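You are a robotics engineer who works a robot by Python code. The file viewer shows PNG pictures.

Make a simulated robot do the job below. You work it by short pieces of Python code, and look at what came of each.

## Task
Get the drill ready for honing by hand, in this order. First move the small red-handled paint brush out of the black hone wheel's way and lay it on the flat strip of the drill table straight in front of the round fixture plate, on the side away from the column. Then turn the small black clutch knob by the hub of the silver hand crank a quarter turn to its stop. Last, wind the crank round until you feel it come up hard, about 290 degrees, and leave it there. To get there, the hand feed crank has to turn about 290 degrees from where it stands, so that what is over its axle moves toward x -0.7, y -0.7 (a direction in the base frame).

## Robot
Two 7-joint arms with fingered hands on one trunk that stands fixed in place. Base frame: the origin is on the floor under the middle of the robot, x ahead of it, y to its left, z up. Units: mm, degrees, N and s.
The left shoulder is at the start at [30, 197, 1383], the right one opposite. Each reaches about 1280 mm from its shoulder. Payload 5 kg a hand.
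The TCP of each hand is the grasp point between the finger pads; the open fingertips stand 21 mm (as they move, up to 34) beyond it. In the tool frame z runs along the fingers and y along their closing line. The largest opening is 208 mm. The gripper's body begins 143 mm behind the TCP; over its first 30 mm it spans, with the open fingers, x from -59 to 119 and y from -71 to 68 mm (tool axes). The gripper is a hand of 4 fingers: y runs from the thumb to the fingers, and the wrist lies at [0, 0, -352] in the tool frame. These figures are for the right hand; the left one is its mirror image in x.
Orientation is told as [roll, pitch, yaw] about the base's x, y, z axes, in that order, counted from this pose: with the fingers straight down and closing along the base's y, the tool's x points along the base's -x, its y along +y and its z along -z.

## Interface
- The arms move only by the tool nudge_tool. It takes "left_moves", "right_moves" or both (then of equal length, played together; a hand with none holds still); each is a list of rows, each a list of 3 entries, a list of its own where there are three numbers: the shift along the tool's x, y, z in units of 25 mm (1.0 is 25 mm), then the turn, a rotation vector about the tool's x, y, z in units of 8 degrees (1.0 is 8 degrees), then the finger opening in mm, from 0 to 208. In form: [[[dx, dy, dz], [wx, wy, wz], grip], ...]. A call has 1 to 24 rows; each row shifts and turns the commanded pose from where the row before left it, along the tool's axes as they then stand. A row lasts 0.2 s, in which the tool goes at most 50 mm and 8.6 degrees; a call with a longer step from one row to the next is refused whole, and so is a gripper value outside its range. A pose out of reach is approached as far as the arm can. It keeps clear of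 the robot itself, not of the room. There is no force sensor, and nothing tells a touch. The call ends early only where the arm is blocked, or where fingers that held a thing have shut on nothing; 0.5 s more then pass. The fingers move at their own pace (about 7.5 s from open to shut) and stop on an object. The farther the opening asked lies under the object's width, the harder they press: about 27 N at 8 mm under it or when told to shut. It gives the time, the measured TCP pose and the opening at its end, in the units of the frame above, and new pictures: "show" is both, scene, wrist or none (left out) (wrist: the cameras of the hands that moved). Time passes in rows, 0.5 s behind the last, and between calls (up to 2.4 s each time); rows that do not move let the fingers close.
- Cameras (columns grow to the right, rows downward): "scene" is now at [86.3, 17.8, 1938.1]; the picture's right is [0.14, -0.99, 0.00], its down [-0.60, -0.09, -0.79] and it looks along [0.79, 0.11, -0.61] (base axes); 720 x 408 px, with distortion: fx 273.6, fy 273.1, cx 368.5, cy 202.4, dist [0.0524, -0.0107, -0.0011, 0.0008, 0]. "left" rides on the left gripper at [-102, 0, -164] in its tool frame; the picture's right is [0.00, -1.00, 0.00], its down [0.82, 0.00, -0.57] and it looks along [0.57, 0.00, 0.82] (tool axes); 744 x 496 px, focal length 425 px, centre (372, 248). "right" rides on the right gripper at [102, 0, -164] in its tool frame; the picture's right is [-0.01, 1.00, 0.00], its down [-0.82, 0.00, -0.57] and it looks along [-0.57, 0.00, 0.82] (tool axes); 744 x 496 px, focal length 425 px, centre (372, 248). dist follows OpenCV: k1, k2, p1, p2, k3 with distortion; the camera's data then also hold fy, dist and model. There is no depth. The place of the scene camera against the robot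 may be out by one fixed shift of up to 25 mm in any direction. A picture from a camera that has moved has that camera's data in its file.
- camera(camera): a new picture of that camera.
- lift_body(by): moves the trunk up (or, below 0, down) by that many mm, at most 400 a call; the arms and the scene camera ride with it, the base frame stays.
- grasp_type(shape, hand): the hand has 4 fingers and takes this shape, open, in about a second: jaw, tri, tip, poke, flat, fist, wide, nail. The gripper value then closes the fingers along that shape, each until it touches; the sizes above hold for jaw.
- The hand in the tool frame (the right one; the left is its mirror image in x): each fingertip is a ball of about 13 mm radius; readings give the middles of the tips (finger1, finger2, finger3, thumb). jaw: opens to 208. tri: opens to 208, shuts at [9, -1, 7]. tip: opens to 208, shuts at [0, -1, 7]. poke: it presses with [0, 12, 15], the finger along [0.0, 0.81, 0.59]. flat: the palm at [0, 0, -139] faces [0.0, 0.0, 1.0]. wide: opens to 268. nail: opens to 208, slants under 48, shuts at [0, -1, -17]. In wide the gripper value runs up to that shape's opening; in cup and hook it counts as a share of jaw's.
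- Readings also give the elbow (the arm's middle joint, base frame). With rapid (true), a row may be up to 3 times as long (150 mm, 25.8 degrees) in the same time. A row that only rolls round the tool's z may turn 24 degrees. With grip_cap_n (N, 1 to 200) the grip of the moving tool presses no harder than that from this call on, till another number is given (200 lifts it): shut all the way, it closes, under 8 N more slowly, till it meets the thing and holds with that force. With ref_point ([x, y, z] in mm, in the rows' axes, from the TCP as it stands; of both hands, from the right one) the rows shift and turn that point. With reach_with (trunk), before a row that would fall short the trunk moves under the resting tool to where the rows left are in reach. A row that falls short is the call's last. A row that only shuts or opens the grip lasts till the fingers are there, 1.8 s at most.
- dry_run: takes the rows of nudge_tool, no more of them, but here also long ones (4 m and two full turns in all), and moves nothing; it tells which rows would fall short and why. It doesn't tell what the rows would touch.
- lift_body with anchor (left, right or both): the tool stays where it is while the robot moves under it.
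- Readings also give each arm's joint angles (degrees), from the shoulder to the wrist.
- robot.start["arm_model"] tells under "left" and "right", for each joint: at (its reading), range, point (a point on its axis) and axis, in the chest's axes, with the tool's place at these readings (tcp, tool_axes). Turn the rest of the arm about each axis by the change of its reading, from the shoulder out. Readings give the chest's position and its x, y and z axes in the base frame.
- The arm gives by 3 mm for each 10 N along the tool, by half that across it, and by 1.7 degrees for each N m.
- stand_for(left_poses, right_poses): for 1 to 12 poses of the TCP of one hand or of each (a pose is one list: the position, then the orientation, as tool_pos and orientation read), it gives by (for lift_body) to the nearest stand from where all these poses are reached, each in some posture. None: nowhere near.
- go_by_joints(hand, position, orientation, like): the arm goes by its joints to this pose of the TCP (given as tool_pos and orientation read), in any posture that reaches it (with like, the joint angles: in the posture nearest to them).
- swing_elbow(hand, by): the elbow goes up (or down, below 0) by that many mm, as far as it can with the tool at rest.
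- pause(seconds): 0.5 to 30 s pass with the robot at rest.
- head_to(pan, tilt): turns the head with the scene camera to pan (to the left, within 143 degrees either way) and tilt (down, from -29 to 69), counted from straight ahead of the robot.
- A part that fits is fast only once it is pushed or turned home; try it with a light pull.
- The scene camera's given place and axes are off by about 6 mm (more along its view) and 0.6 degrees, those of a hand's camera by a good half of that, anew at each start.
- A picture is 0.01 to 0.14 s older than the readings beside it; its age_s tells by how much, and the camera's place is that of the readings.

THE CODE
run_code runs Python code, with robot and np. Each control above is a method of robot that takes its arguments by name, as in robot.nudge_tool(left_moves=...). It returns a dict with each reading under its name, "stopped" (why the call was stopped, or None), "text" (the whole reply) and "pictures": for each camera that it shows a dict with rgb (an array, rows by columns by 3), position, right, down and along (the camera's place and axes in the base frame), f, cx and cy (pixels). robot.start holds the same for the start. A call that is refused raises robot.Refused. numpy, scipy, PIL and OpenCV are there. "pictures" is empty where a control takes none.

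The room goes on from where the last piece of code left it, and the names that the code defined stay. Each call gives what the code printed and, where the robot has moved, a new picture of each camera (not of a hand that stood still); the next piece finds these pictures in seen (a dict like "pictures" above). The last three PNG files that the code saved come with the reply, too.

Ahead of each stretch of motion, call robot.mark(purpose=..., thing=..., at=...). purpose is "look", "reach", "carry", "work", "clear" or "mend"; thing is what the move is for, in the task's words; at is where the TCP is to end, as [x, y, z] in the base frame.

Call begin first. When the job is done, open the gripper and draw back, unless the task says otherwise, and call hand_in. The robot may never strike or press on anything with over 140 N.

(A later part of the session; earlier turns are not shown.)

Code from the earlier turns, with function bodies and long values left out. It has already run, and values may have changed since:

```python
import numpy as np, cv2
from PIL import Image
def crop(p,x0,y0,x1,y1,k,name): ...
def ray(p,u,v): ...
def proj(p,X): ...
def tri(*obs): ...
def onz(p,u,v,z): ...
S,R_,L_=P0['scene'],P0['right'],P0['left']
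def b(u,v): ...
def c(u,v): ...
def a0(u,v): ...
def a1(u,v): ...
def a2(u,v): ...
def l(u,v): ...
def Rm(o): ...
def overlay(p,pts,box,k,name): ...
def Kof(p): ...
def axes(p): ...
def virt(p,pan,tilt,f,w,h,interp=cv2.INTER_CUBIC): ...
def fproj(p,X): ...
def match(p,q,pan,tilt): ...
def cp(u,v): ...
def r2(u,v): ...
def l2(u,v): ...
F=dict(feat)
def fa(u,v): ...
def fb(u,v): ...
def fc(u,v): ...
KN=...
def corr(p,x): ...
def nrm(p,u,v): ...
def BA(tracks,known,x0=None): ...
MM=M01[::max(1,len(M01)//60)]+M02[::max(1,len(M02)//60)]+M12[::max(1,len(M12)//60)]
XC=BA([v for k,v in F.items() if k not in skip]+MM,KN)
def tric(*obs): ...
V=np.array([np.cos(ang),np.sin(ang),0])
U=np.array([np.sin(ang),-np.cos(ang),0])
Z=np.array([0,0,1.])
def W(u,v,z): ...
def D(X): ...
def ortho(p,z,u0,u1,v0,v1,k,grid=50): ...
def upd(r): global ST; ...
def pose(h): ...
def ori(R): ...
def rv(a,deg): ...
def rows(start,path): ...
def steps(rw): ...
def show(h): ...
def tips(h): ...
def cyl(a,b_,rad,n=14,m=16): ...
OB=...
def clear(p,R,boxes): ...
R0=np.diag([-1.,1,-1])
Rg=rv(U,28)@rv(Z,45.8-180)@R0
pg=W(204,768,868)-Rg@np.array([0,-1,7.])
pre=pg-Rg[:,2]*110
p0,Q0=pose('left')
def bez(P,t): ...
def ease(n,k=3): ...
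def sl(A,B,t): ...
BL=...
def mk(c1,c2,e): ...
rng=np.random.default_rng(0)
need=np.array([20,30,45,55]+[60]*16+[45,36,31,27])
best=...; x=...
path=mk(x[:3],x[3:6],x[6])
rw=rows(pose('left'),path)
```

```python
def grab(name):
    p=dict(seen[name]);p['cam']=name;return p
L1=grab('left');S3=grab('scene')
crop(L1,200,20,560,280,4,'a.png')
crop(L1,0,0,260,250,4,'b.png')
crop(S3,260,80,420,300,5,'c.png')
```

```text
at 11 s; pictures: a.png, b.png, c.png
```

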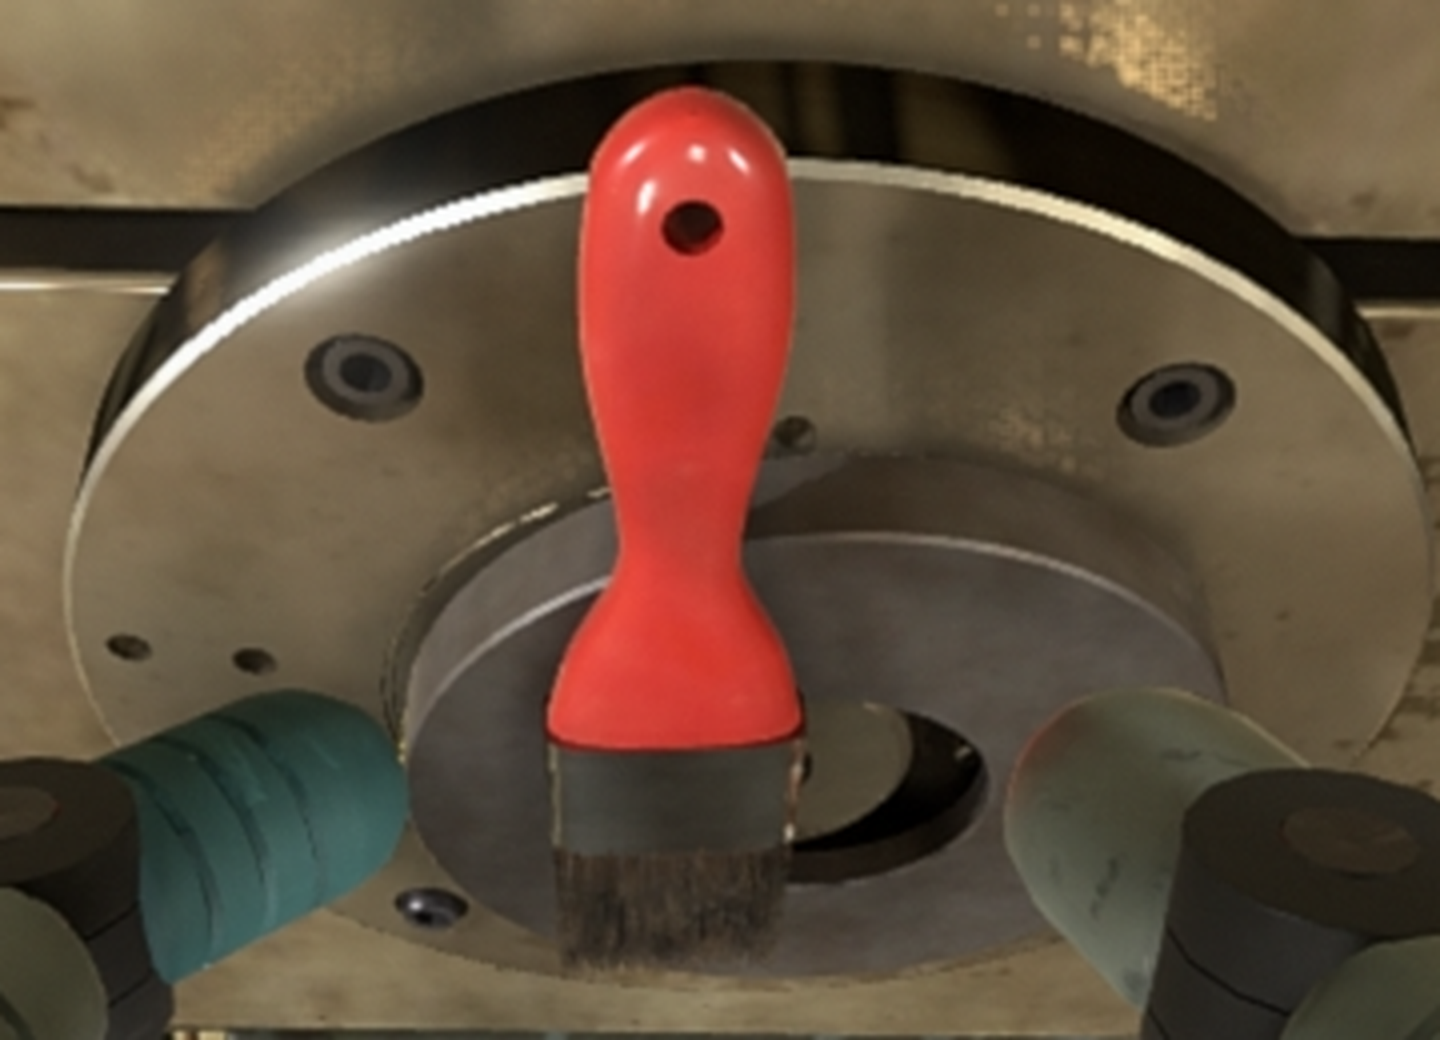

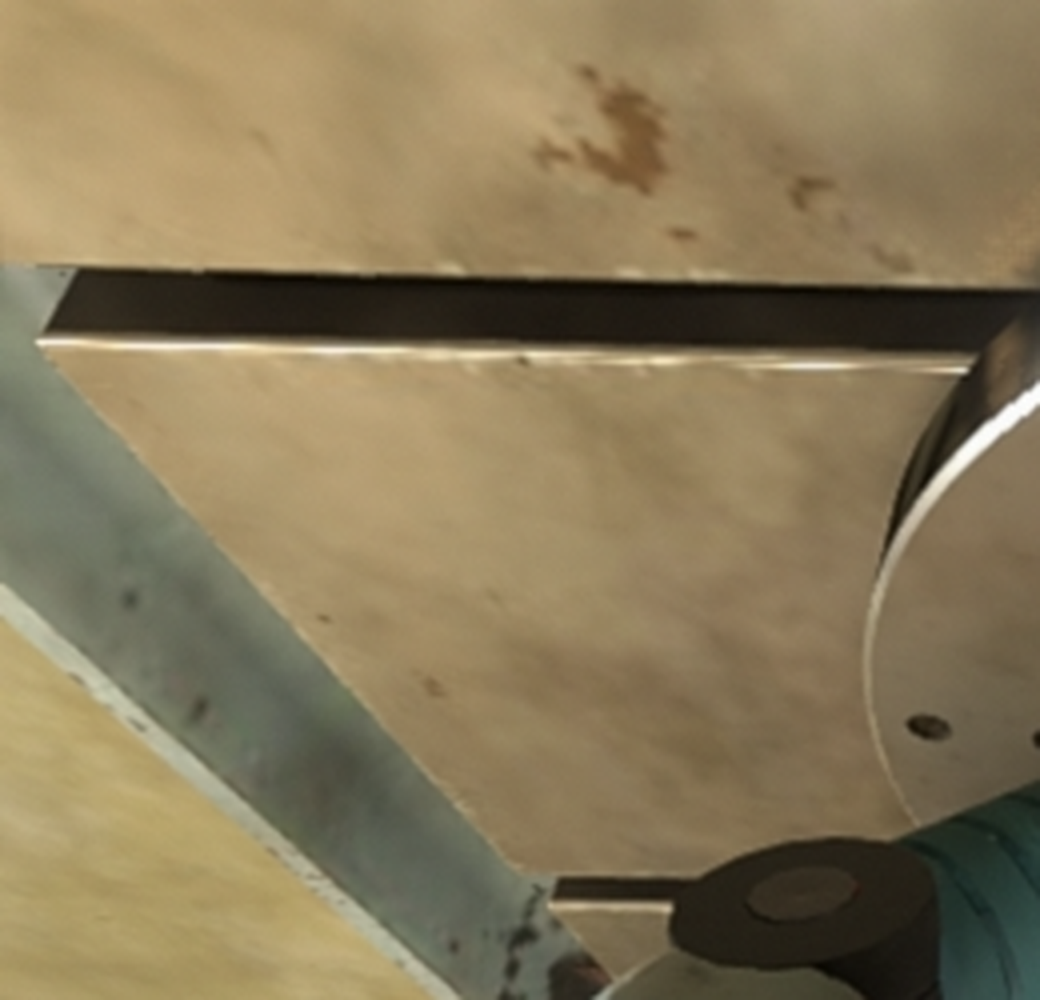

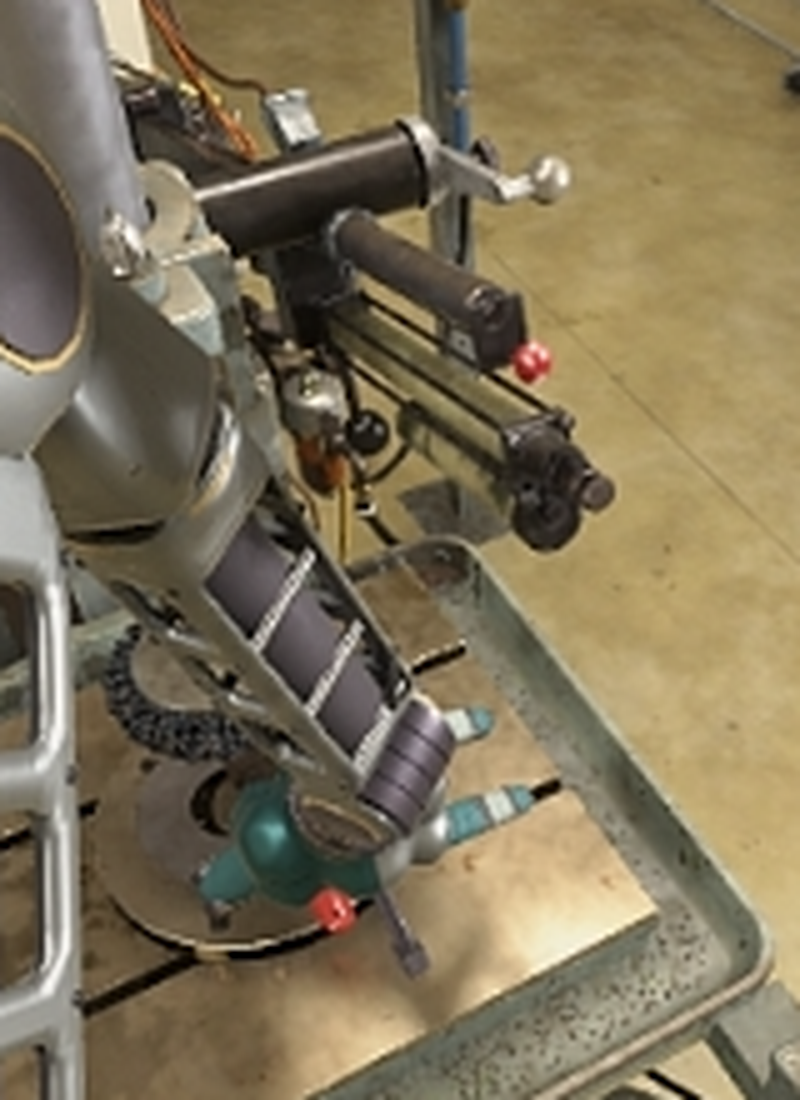

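```python
def la(u,v):return (L1,200+u/4-.5,20+v/4-.5)
def lb(u,v):return (L1,u/4-.5,v/4-.5)
def a3(u,v):return (S3,260+u/5-.5,80+v/5-.5)
F['hole'].append(la(693,227));F['screw1'].append(la(365,377));F['screw2'].append(la(1176,403));F['sh1'].append(la(128,646));F['sh2'].append(la(254,660));F['rust'].append(lb(632,140))
F['slotc']=[r2(1059,275),lb(38,345)];F['slotc2']=[r2(1153,390),lb(549,908)]
F['fermid']=[c(676,350),la(676,750)]
F['ball'].append(a3(549,178));F['red'].append(a3(532,361));F['cyl end'].append(a3(597,493));F['blackball'].append(a3(366,430))
skip=('knob','hub','disc','plate tl','slotL','slot end','slot end2','fer1','fer2')
XC=BA([v for k,v in F.items() if k not in skip]+MM,KN,XC)
for k,v in F.items(): X,e=tric(*v);print(k,D(X),e)
overlay(corr(L1,XC),[list(t)+[13] for t in tips('left')],(200,20,560,280),4,'a.png')
```

```text
x [12.42  4.21  6.96 -1.08 -1.98  1.46 -0.04  0.08  0.04  0.37  1.14 -6.78
 -0.04  0.43  0.2  -1.71  0.01 -1.64  0.23  0.39 -0.28] sd [1.98 1.78 1.85 0.69 1.5  2.08 0.05 0.1  0.04 1.87 1.96 2.57 0.14 0.15
 0.16 1.28 1.62 2.4  0.2  0.13 0.19] rms 0.34354378230150245
ball [ 464.6  791.3 1460.5] [0.7 0.9 1.4 0.3]
red [ 362.   637.8 1451. ] [0.5 0.8 1.  0.6]
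knob [ 459.5  869.4 1440.4] [3.3 2.8 0.8]
hub [ 413.2  872.7 1452.7] [2.3 1.5 3.3]
elbow [ 438.   803.  1453.8] [0.1 0.7 0.6]
cyl end [ 348.6  546.  1428.5] [0.2 0.7 0.4 1. ]
oiler top [ 181.2  780.1 1527.6] [1.1 0.8 0.4]
blackball [ 361.   907.3 1209.1] [1.3 0.8 0.6 0.6]
disc [ 343.9  592.2 1374. ] [1.4 1.1 2.5]
plate tr [ 205.1  721.9 1447.3] [0.3 0.2 0.3]
plate tl [ 152.2  726.3 1445.5] [2.7 3.  0.8]
hone c [ 175.4  831.9 1112.8] [0.5 0.5]
slot end2 [467.  966.2 820. ] [3.3 0.5 2.8]
hole [200.  703.8 886. ] [0.1 0.1 0.1]
fer1 [226.6 821.2 886.2] [0.2 0.2]
fer2 [177.8 819.8 889.8] [0. 0.]
screw1 [255.9 764.5 853. ] [0.2 0.2 0.1]
screw2 [113.7 769.2 852.5] [0.2 0.1 0.1]
sh1 [318.5 843.9 852.8] [0.8 0.4 0.6]
sh2 [292.8 847.9 852.8] [0.1 0.  0.1]
tcorner [467.9 597.2 810.9] [0.6 0.6]
slot end [466.1 768.2 811.5] [0.7 0.7]
rust [340.3 729.1 819.3] [0.8 0.4 0.5]
stop [598.2 289.7 870. ] [0.1 0.1]
pc1 [652.2 420.7 851.7] [0.1 0.1]
pc2 [456.1 419.8 855.4] [0.2 0.2]
dc [529.6 342.6 860.2] [0.5 0.5]
lamp [504.4 223.2 870.1] [0.5 0.5]
pscrew [460.7 193.1 864.3] [0.2 0.2]
dc2 [483.8 268.4 865.1] [0.1 0.1]
slotL [-106.1  767.6  821.7] [1.6 1.6]
slotc [466.3 771.8 821. ] [0.2 0.2]
slotc2 [469.2 974.4 822.1] [0.1 0.1]
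fermid [201.9 820.5 892.6] [0.4 0.4]
at 11 s; pictures: a.png
```

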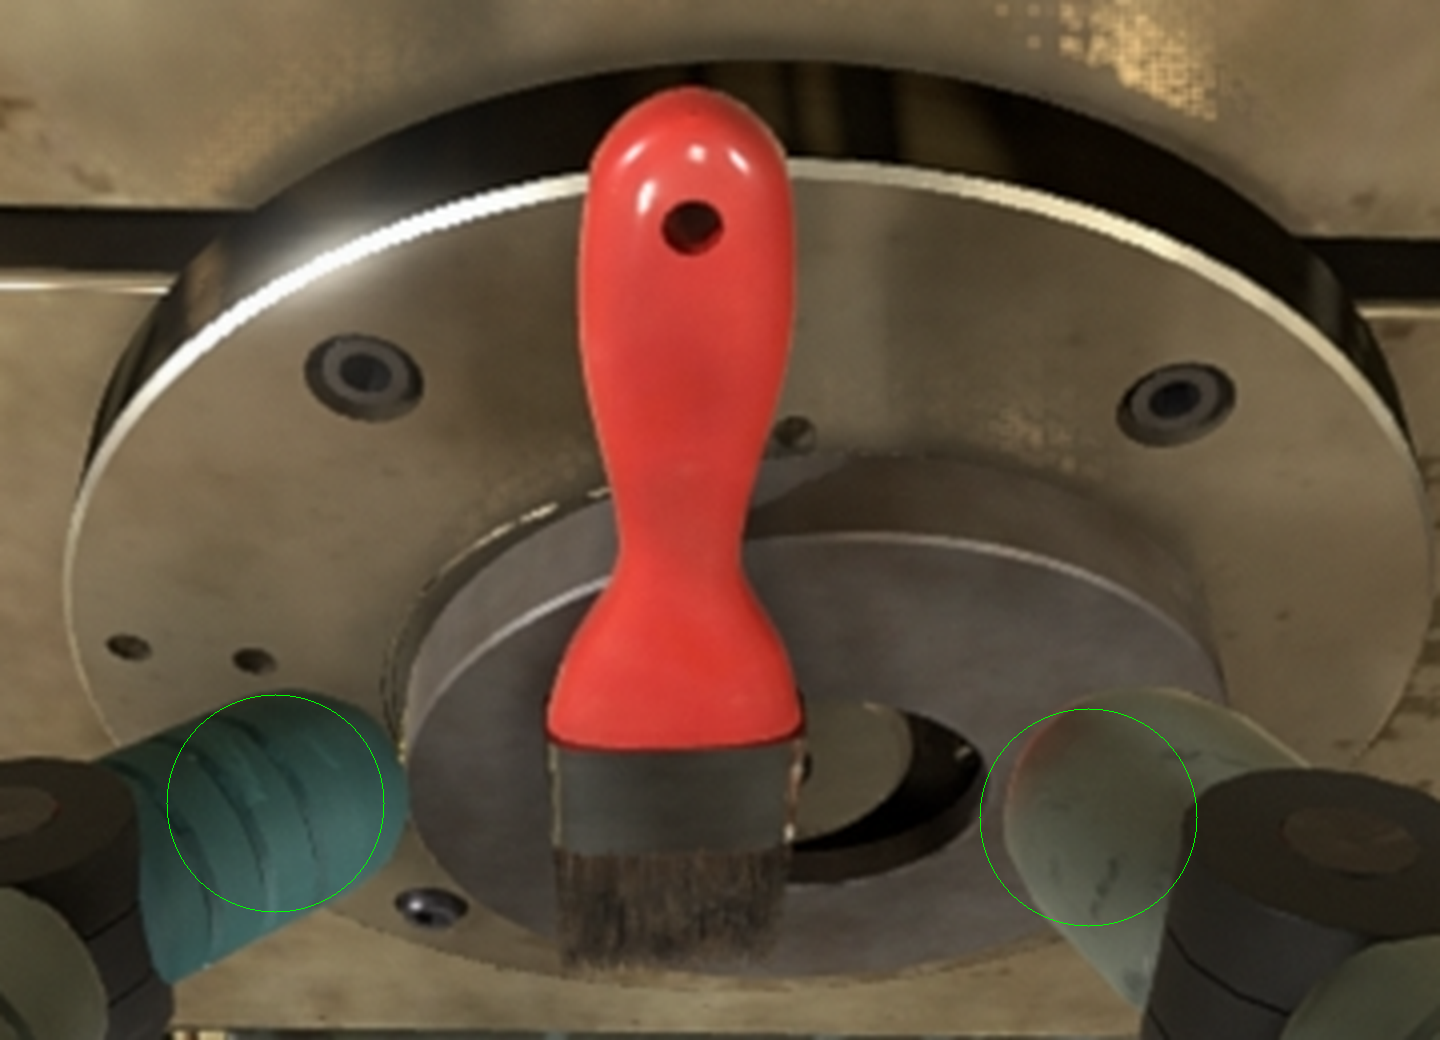

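```python
def onzc(o,z): return onz(corr(o[0],XC),o[1],o[2],z)
def onpl(o,n,val):
    a,d=ray(corr(o[0],XC),o[1],o[2]);return a+d*(val-a@n)/(d@n)
e=D(onzc(la(880,455),853));print('ring foot',e,'ring top',D(onpl(la(870,537),V,e[1])))
print('plate foot',D(onzc(la(780,60),820)),'plate top',D(onzc(la(780,172),853)),D(onzc(la(68,600),853)),D(onzc(la(1435,590),853)))
print('handle end',D(onzc(la(693,110),881)),'neck',D(onzc(la(619,545),882)),D(onzc(la(742,545),882)),'fat',D(onzc(la(579,260),881)),D(onzc(la(796,260),881)))
print('hone',D(onpl((L1,400,405),V,790)),D(onpl((L1,400,487),V,775)),D(onpl((L1,266,445),V,845)),D(onpl((L1,531,445),V,845)))
Image.fromarray(np.hstack([ortho(L1,882,70,320,670,970,3),ortho(R_,882,70,320,670,970,3)])).save('b.png')
Image.fromarray(ortho(S,820,-220,560,500,1150,1.5)).save('a.png')
```

```text
ring foot [164.5 782.6 853. ] ring top [167.3 782.6 872.1]
plate foot [185.4 727.  820. ] plate top [186.6 721.8 853. ] [326.4 827.2 853. ] [ 47.  820.5 853. ]
handle end [200.3 689.9 881. ] neck [211.6 773.4 882. ] [190.7 773.2 882. ] fat [215.8 713.9 881. ] [185.6 713.5 881. ]
hone [ 184.2  790.  1040.2] [ 186.5  775.  1078.7] [ 266.4  845.  1057.6] [  96.4  845.  1057.7]
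at 11 s; pictures: b.png, a.png
```

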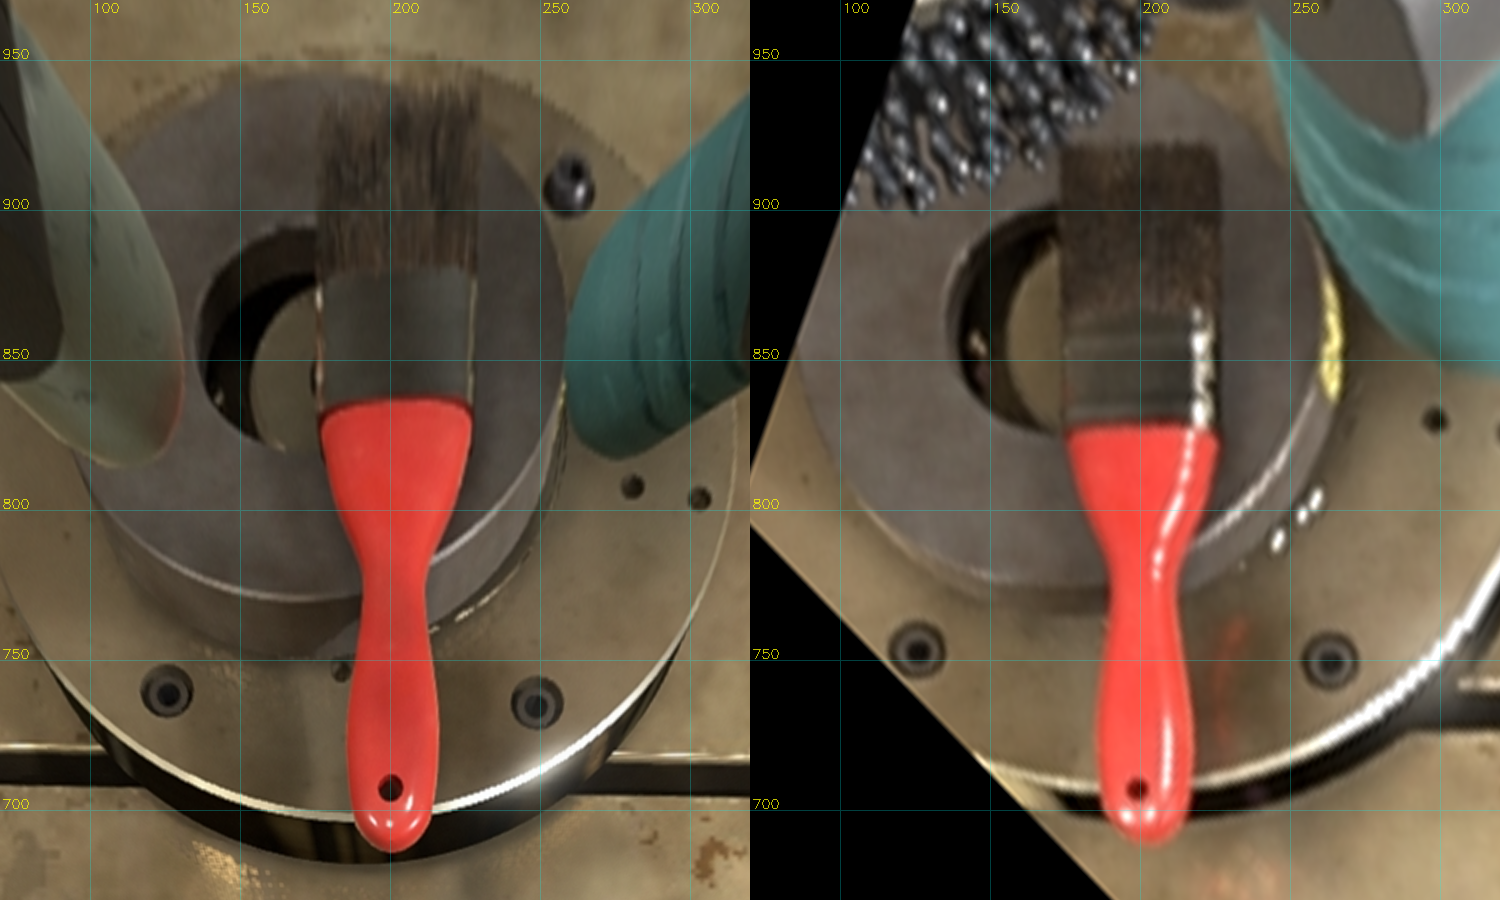

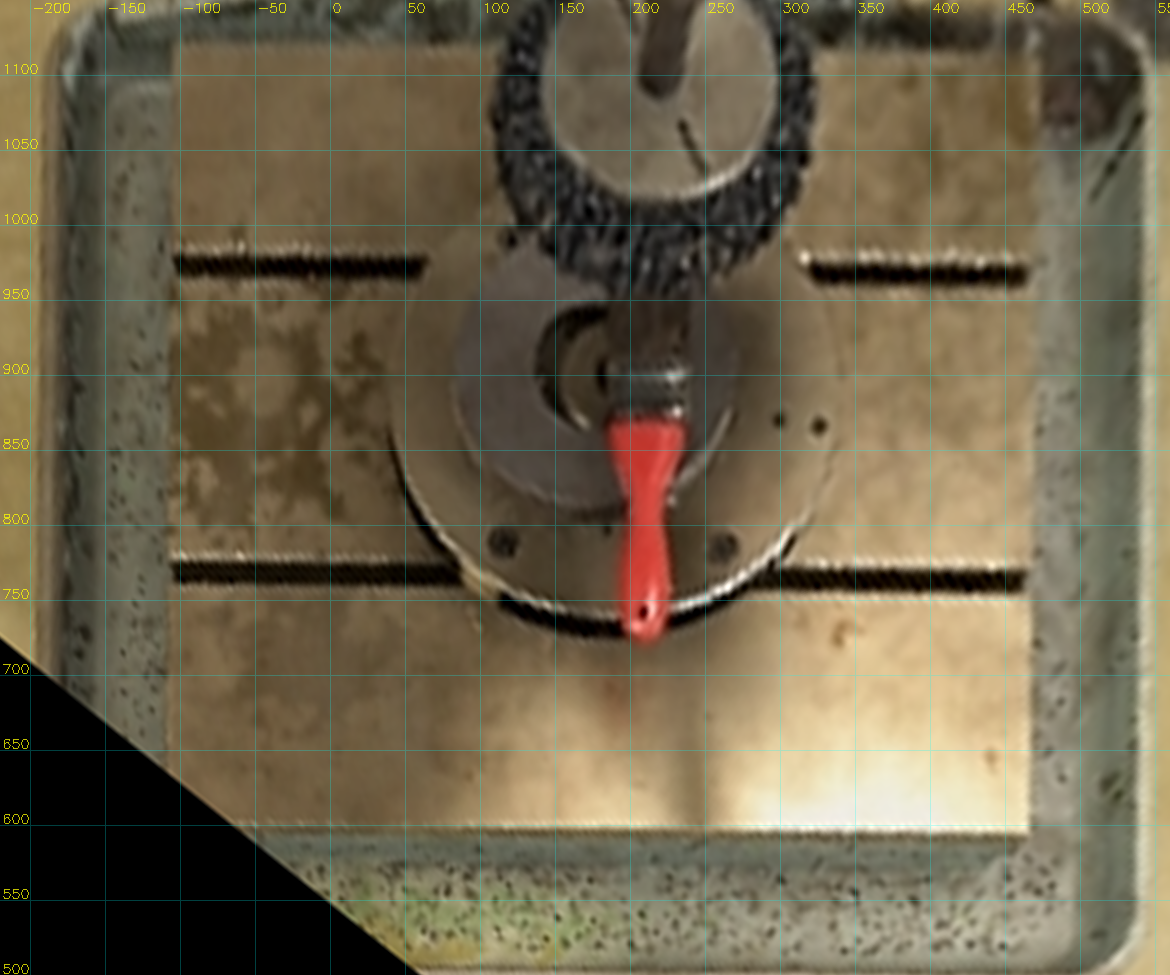

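```python
OB['hone']=cyl((182,856,1040),(182,856,1090),85,3,36)
Rg=rv(U,30)@rv(Z,45.6-180)@R0
PIN=np.array([0,-1.3,7.2])
pg=W(202,768,882)-Rg@PIN
print(clear(pg,Rg,BL))
def line(h,q,Q,g,n,k=2):
    p,R=pose(h);return rows((p,R),[(p+(q-p)*t,sl(R,Q,t),g) for t in ease(n,k)])
robot.mark(purpose="reach",thing="small red-handled paint brush",at=pg.tolist())
r=upd(robot.nudge_tool(left_moves=line('left',pg,Rg,44,7)));show('left');print(D(tips('left')))
```

```text
(19, 'hone')
stopped None t 13.8 pos [676.  405.6 888.6] D [201.9 762.1 888.6] ori [-0.2, 30.1, -134.7] grip 44.6 
 tips [[-36.6, 163.9, -19.8], [-0.5, 33.7, 8.2], [36.9, 164.9, -19.9], [-0.3, -37.2, 5.0]] 
 q [7.3, 50.6, -9.1, 116.7, -124.4, 32.9, 61.5] elbow [423.5, 345.9, 1618.1] chest [5.8, 0.2, 1381.4]
[[365.5 719.3 886.9]
 [235.6 765.5 881.2]
 [367.  782.9 923.8]
 [164.7 764.6 884.2]]
at 14 s; pictures: scene, left
```

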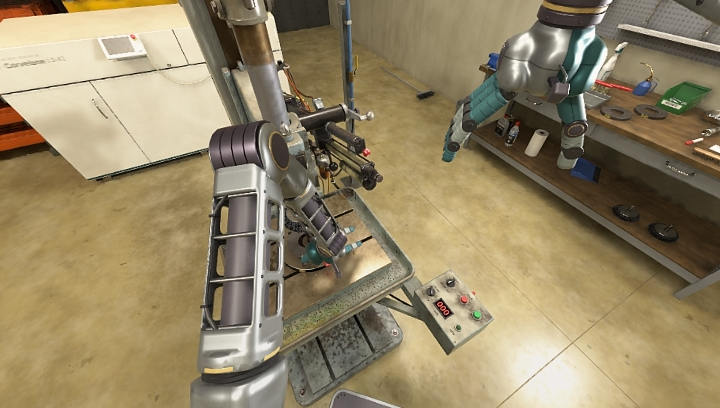

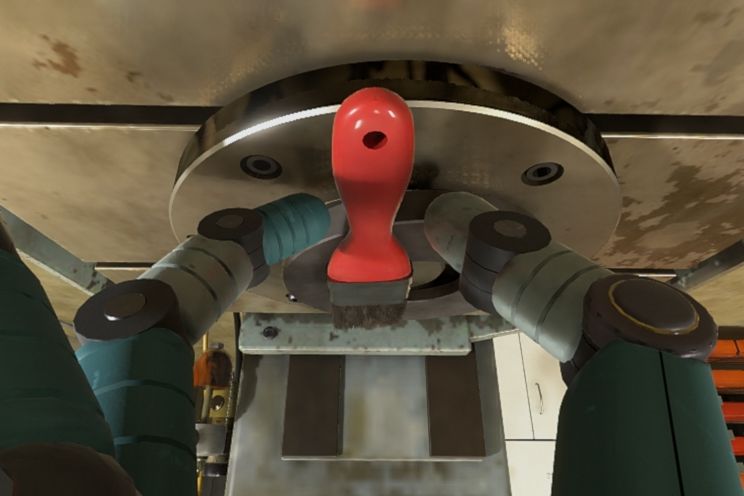

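```python
L2=grab('left')
F['hole'].append((L2,374.3,139.5));F['screw1'].append((L2,261,166.5));F['screw2'].append((L2,542.3,173.5));F['fermid'].append((L2,369,283))
XC=BA([v for k,v in F.items() if k not in skip]+MM,KN,XC)
for k in ['hole','screw1','screw2','fermid','rust','slotc','ball']: X,e=tric(*F[k]);print(k,D(X),e)
overlay(corr(L2,XC),[list(t)+[13] for t in tips('left')]+[tric(*F[k])[0] for k in ['hole','screw1','screw2','fermid']],(200,60,580,340),4,'a.png')
```

```text
x [11.47  3.64  7.07 -1.15 -2.11  1.31 -0.04  0.1   0.05  0.89  1.04 -6.72
 -0.06  0.34  0.13  0.73  0.82 -0.38  0.81  0.02 -0.85] sd [1.96 1.76 1.86 0.69 1.5  2.07 0.05 0.1  0.04 1.91 1.89 2.48 0.14 0.14
 0.15 0.87 1.62 1.63 0.11 0.08 0.15] rms 0.3745824934159668
hole [200.3 704.  883.6] [0.2 0.3 0.3 0.1]
screw1 [256.5 764.7 850.6] [0.  0.1 0.1 0.2]
screw2 [113.7 770.1 848.3] [0.4 0.1 0.3 0.1]
fermid [202.1 820.8 889.8] [0.6 0.5 0.2]
rust [341.2 728.4 818.5] [0.7 0.3 0.4]
slotc [467.3 770.4 821.8] [0. 0.]
ball [ 464.2  789.1 1461.3] [0.7 0.9 1.4 0.3]
at 14 s; pictures: a.png
```

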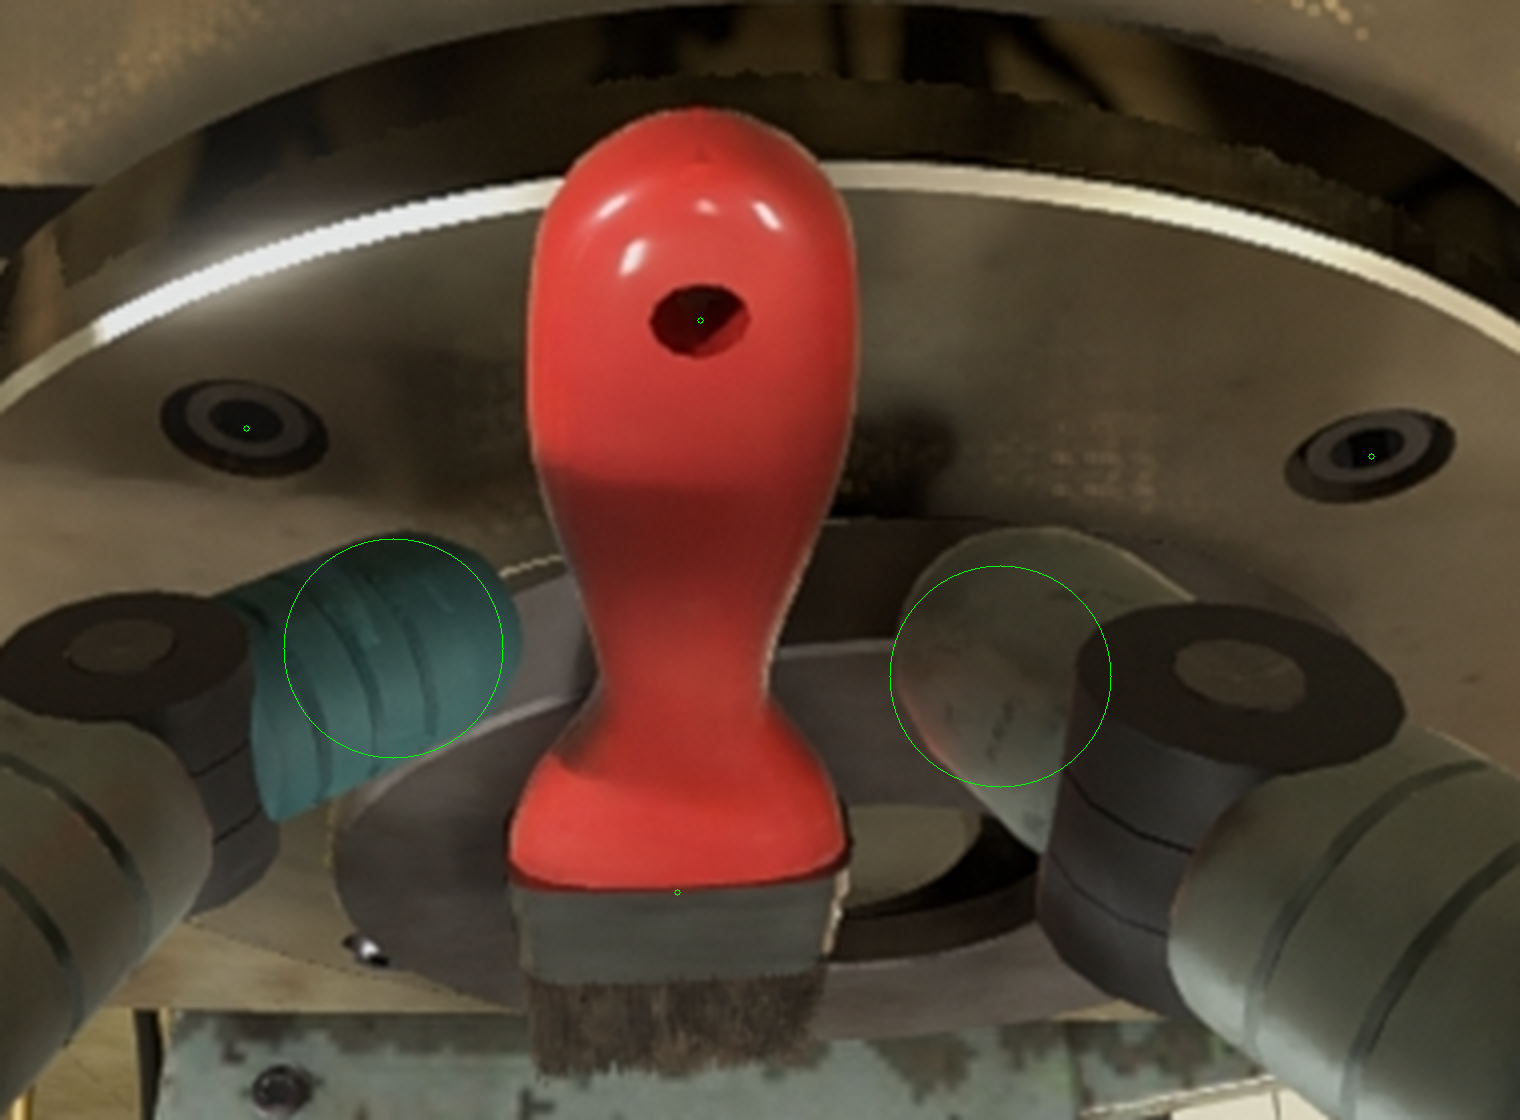

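```python
print(D(onpl((L2,374.5,98.8),V,688)))
p,R=pose('left');q=p+W(1.8,2.5,-2.5)
robot.mark(purpose="reach",thing="small red-handled paint brush",at=q.tolist())
rw=rows((p,R),[(q,R,30)])+[[[0,0,0],[0,0,0],0]]*2
r=upd(robot.nudge_tool(left_moves=rw,grip_cap_n=25));show('left');print(D(tips('left')))
```

```text
[200.5 688.  881.3]
stopped None t 16.3 pos [676.7 405.2 885.7] D [202.6 762.3 885.7] ori [-0.2, 29.7, -134.2] grip 19.3 
 tips [[-36.6, 137.0, 1.6], [0.1, 18.5, 7.6], [36.9, 138.7, 0.5], [0.3, -26.9, 5.6]] 
 q [6.5, 51.2, -10.1, 116.1, -123.7, 32.2, 61.7] elbow [426.9, 337.1, 1616.8] chest [5.7, 0.2, 1382.1]
[[339.6 731.5 865.8]
 [221.1 766.1 879.1]
 [341.3 794.8 903.1]
 [175.7 765.3 881.1]]
at 16 s; pictures: scene, left
```

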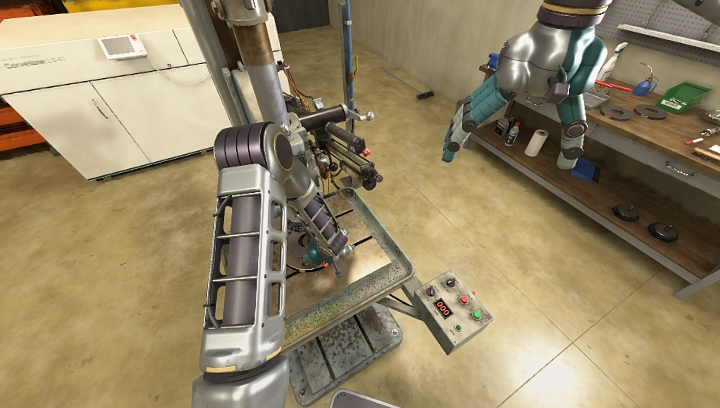

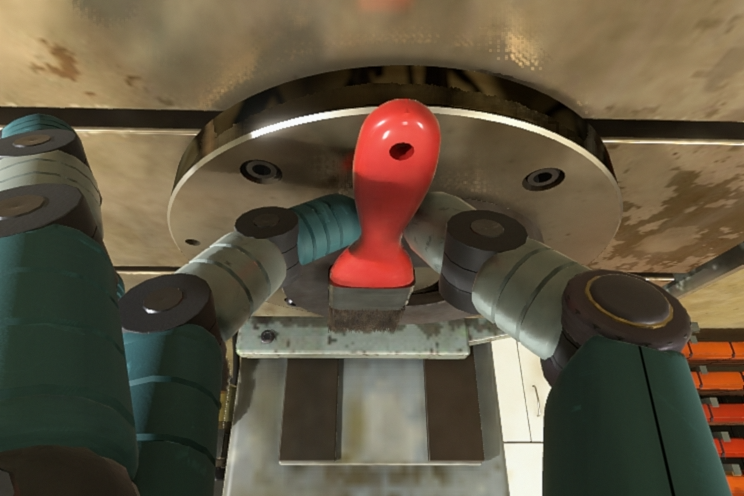

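```python
L3=grab('left')
p,R=pose('left');q=p+W(-3,-32,36)
robot.mark(purpose="carry",thing="small red-handled paint brush",at=W(140,654,841).tolist())
path=[(bez([p,p+W(0,-6,20),q],t),R,0) for t in ease(5,2)]
r=upd(robot.nudge_tool(left_moves=rows((p,R),path)));show('left');print(D(tips('left')))
Image.fromarray(np.vstack([ortho(x,820,-220,560,440,640,1.5) for x in (S,L_,R_)])).save('a.png')
```

```text
stopped None t 17.8 pos [653.8 383.7 922.9] D [201.2 730.9 922.9] ori [-0.1, 30.1, -134.6] grip 18.7 
 tips [[-37.0, 128.3, 4.7], [-0.2, 18.8, 7.1], [36.4, 124.8, 5.5], [-0.2, -26.2, 4.9]] 
 q [4.6, 46.7, -9.0, 122.0, -122.9, 34.3, 62.3] elbow [407.8, 332.9, 1650.4] chest [6.0, 0.2, 1382.1]
[[329.3 700.4 900.1]
 [220.  734.2 916.6]
 [326.2 764.4 936.2]
 [175.  733.3 918.6]]
at 18 s; pictures: scene, left, a.png
```

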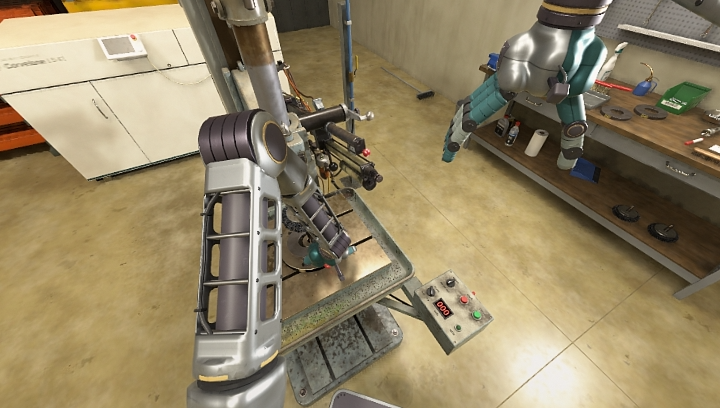

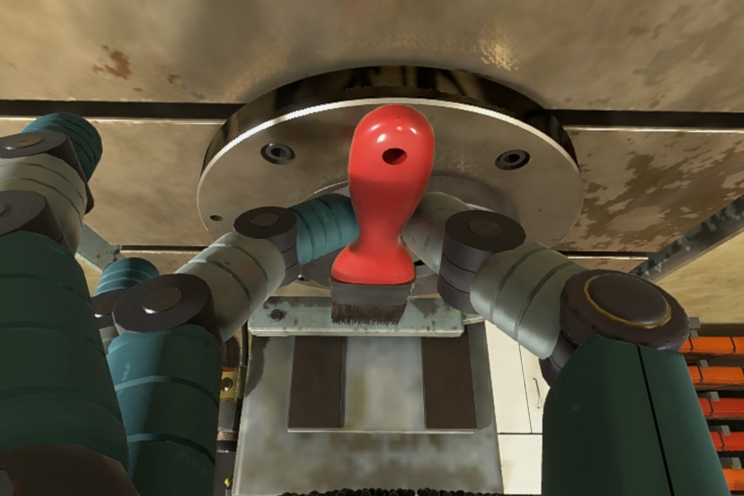

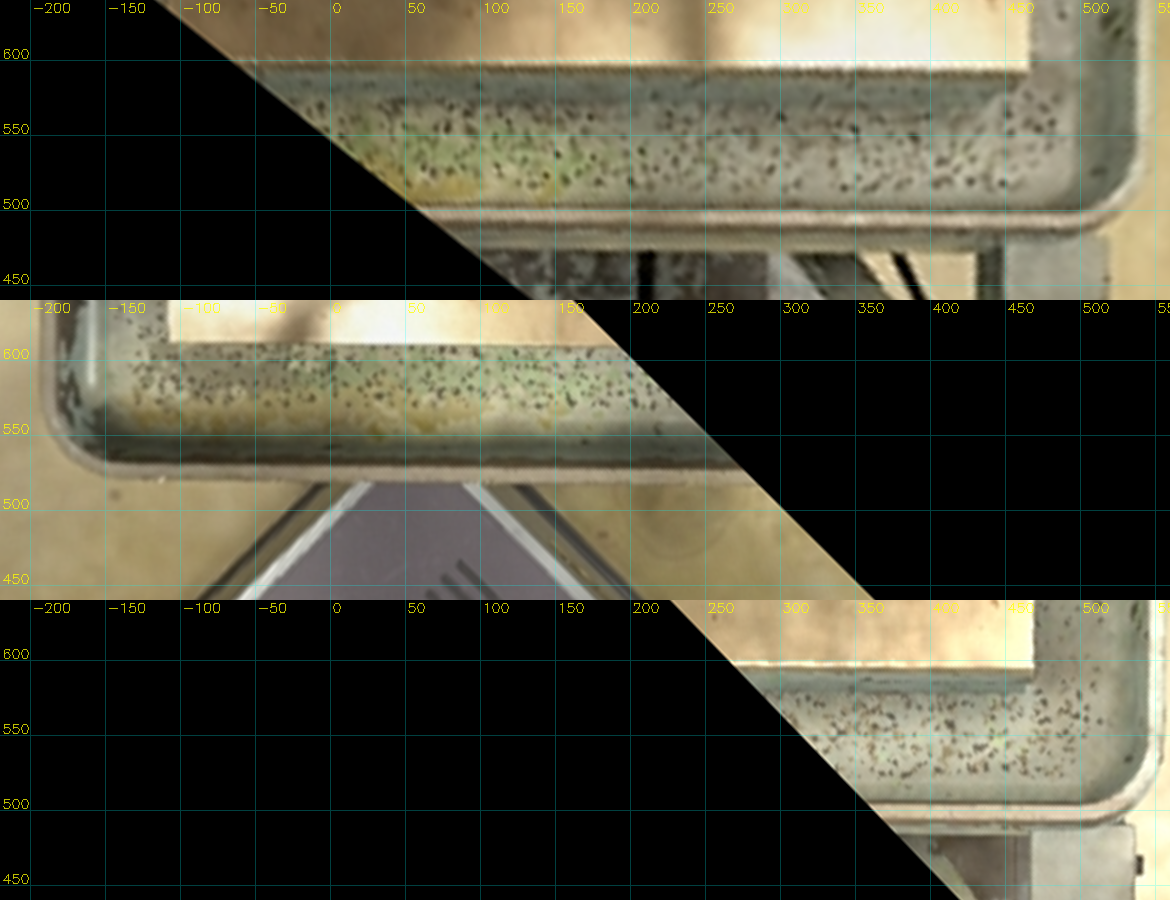

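```python
L4=grab('left')
PIN=np.array([-.2,-3.7,6.0])
p,R=pose('left');c0=p+R@PIN;c1=W(141,657,852)
BL2=[((-63,-95,-100),(63,145,21)),((-63,-95,-145),(63,120,-100))]+BL[2:]
path=[]
for t in ease(18,2.5):
    tr=min(1,t*1.12)
    Q=rv(U,-4*t)@rv(Z,-86.5*tr)@rv(U,-2*t)@R
    path.append((bez([c0,W(185,660,925),W(141,657,925),c1],t)-Q@PIN,Q,0))
rw=rows((p,R),path);print(steps(rw));print([clear(a,Q,BL2) for a,Q,g in path])
for a,Q,g in path[8:]: print(D(a+Q@R.T@(c0+W(10,157,0)-p)),D(a+Q@np.array([-37,128,5])))
d=robot.dry_run(left_moves=rw);print(d['text'])
if 'every row is in reach' in d['text'] and min(clear(a,Q,BL2)[0] for a,Q,g in path)>20:
    r=upd(robot.nudge_tool(left_moves=rw));show('left');print(D(tips('left')))
```

```text
[[ 5.5 10.4 11.9 10.7  9.7  8.8  8.   7.4  7.   6.9  6.9  7.3  7.8  8.6
   9.7 10.8  9.7  5.2]
 [ 2.4  4.7  5.9  5.9  5.9  5.9  5.9  5.9  5.9  5.9  5.9  5.9  5.9  5.9
   5.9  2.6  0.2  0.1]]
[(34, 'hone'), (40, 'hone'), (45, 'hone'), (49, 'hone'), (51, 'hone'), (51, 'hone'), (50, 'hone'), (49, 'hone'), (47, 'hone'), (45, 'hone'), (43, 'hone'), (41, 'hone'), (39, 'hone'), (37, 'hone'), (34, 'hone'), (35, 'hone'), (40, 'hone'), (44, 'hone')]
[288.7 764.2 908.8] [226.8 546.6 902. ]
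[293.4 747.7 905.2] [209.5 537.5 899.3]
[297.  730.9 900.6] [191.9 530.5 895.7]
[299.5 714.1 895.2] [174.3 525.6 890.9]
[300.8 697.3 888.7] [156.9 522.6 885. ]
[301.  680.5 881.2] [140.  521.5 877.7]
[300.3 663.8 872.5] [123.7 522.2 869. ]
[298.9 656.3 861.8] [116.1 523.  858.8]
[298.3 656.2 851.9] [115.4 522.9 849.7]
[298.2 656.2 846.6] [115.3 522.9 844.7]
every row is in reach
left fingertips at the last pose, as now bent (base frame): [[447.0, 295.0, 844.0], [545.0, 355.0, 851.0], [501.0, 257.0, 877.0], [574.0, 390.0, 851.0]]
stopped None t 21.8 pos [556.1 373.1 856.7] D [138.6 655.2 856.7] ori [4.2, 28.1, 141.2] grip 18.7 
 tips [[-36.9, 124.0, 5.2], [-0.2, 18.8, 7.1], [36.4, 124.8, 5.5], [-0.2, -26.2, 4.9]] 
 q [55.9, 46.3, 18.1, 118.0, -165.1, -4.9, -12.7] elbow [248.6, 582.6, 1561.7] chest [5.6, 2.8, 1382.0]
[[116.  528.4 842.8]
 [142.9 636.2 851.6]
 [180.6 533.7 877.1]
 [139.2 681.1 850.6]]
at 22 s; pictures: scene, left
```

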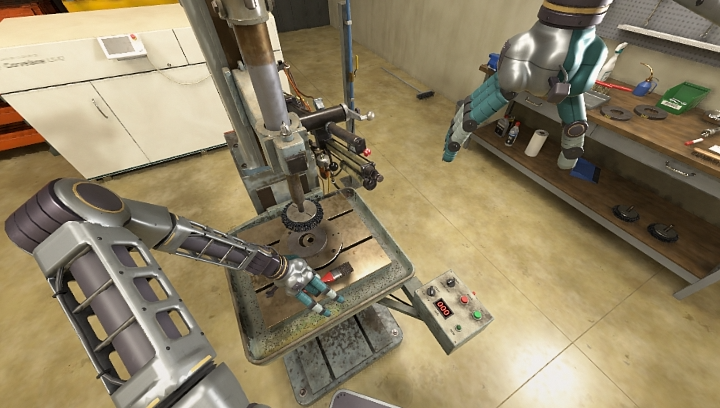

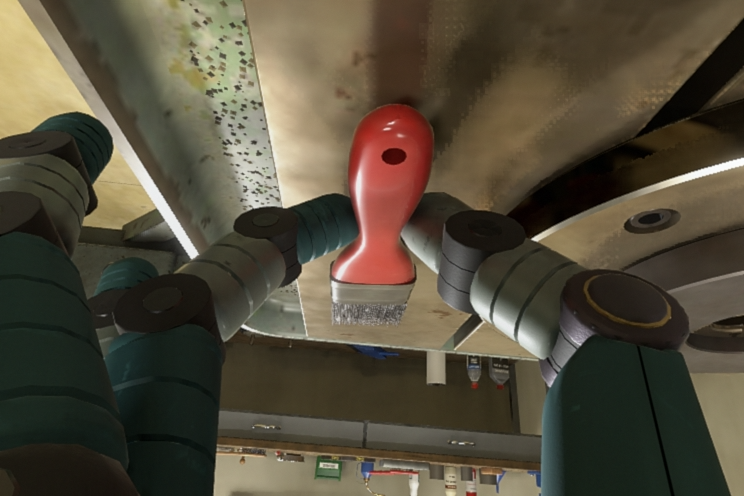

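```python
L5=grab('left');S4=grab('scene')
print(D(tric(*F['screw2'],(L5,652,220))[0]),tric(*F['screw2'],(L5,652,220))[1])
print(D(tric(*F['tcorner'],(L5,306.5,338))[0]),tric(*F['tcorner'],(L5,306.5,338))[1])
print(D(onzc((L5,243,0),818)),D(onzc((L5,281,200),818)),D(onzc((L5,520,201),818)))
Image.fromarray(np.vstack([ortho(x,818,-50,480,560,800,2) for x in (L5,S)])).save('a.png')
```

```text
[113.8 770.1 849.3] [0.3 0.5 1.  1.  2.6]
[468.  595.6 818. ] [3.2 2.6 4.6]
[ 60.5 604.4 818. ] [180. 603. 818.] [155.9 735.  818. ]
at 22 s; pictures: a.png
```

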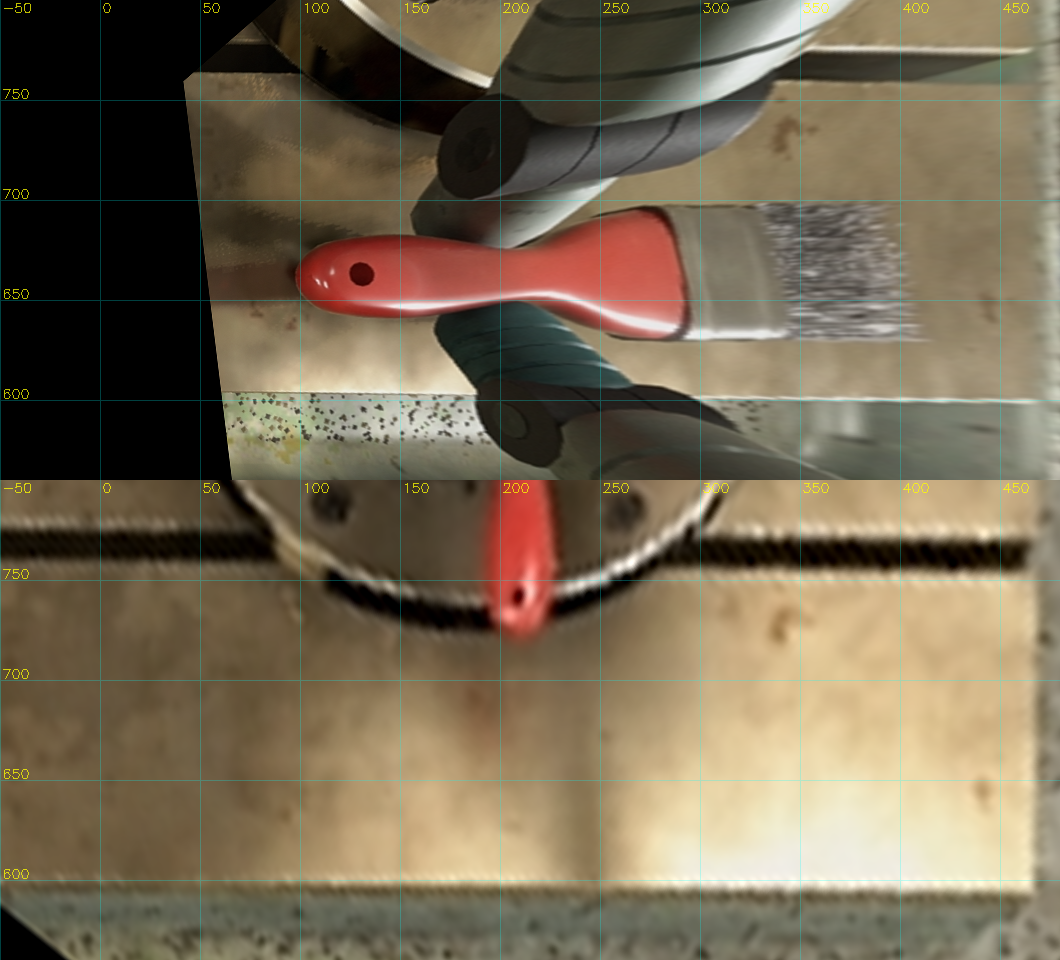

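```python
p,R=pose('left');q=p+W(0,1,-17.5)
robot.mark(purpose="carry",thing="small red-handled paint brush",at=q.tolist())
r=upd(robot.nudge_tool(left_moves=line('left',q,R,0,4)));show('left');print(D(tips('left')))
robot.mark(purpose="clear",thing="small red-handled paint brush",at=W(-30,580,1100).tolist())
r=upd(robot.nudge_tool(left_moves=[[[0,0,0],[0,0,0],40]]));show('left');print(D(tips('left')))
```

```text
stopped None t 23.1 pos [557.8 375.1 845. ] D [138.4 657.8 845. ] ori [3.7, 27.9, 140.7] grip 19.4 
 tips [[-36.9, 124.0, 5.2], [-0.2, 20.2, 8.4], [36.4, 124.8, 5.5], [0.1, -25.6, 4.4]] 
 q [55.0, 47.5, 16.8, 117.1, -156.0, -4.3, -22.3] elbow [259.8, 582.2, 1554.2] chest [4.1, 1.4, 1382.4]
[[115.2 531.3 830.2]
 [143.3 637.4 838.7]
 [179.9 536.  864.3]
 [139.1 683.2 839.7]]
stopped None t 24.6 pos [556.5 372.6 845.9] D [139.2 655.1 845.9] ori [3.6, 27.9, 140.5] grip 47.0 
 tips [[-37.5, 160.0, -16.6], [-0.6, 33.2, 8.9], [36.8, 161.4, -18.0], [0.6, -39.2, 3.4]] 
 q [55.2, 47.6, 17.1, 117.4, -156.0, -4.0, -22.4] elbow [256.6, 586.3, 1553.7] chest [3.7, 1.0, 1382.4]
[[106.8 493.2 851.9]
 [144.6 621.7 839.6]
 [171.6 497.3 888. ]
 [139.3 694.1 841. ]]
at 25 s; pictures: scene, left
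```

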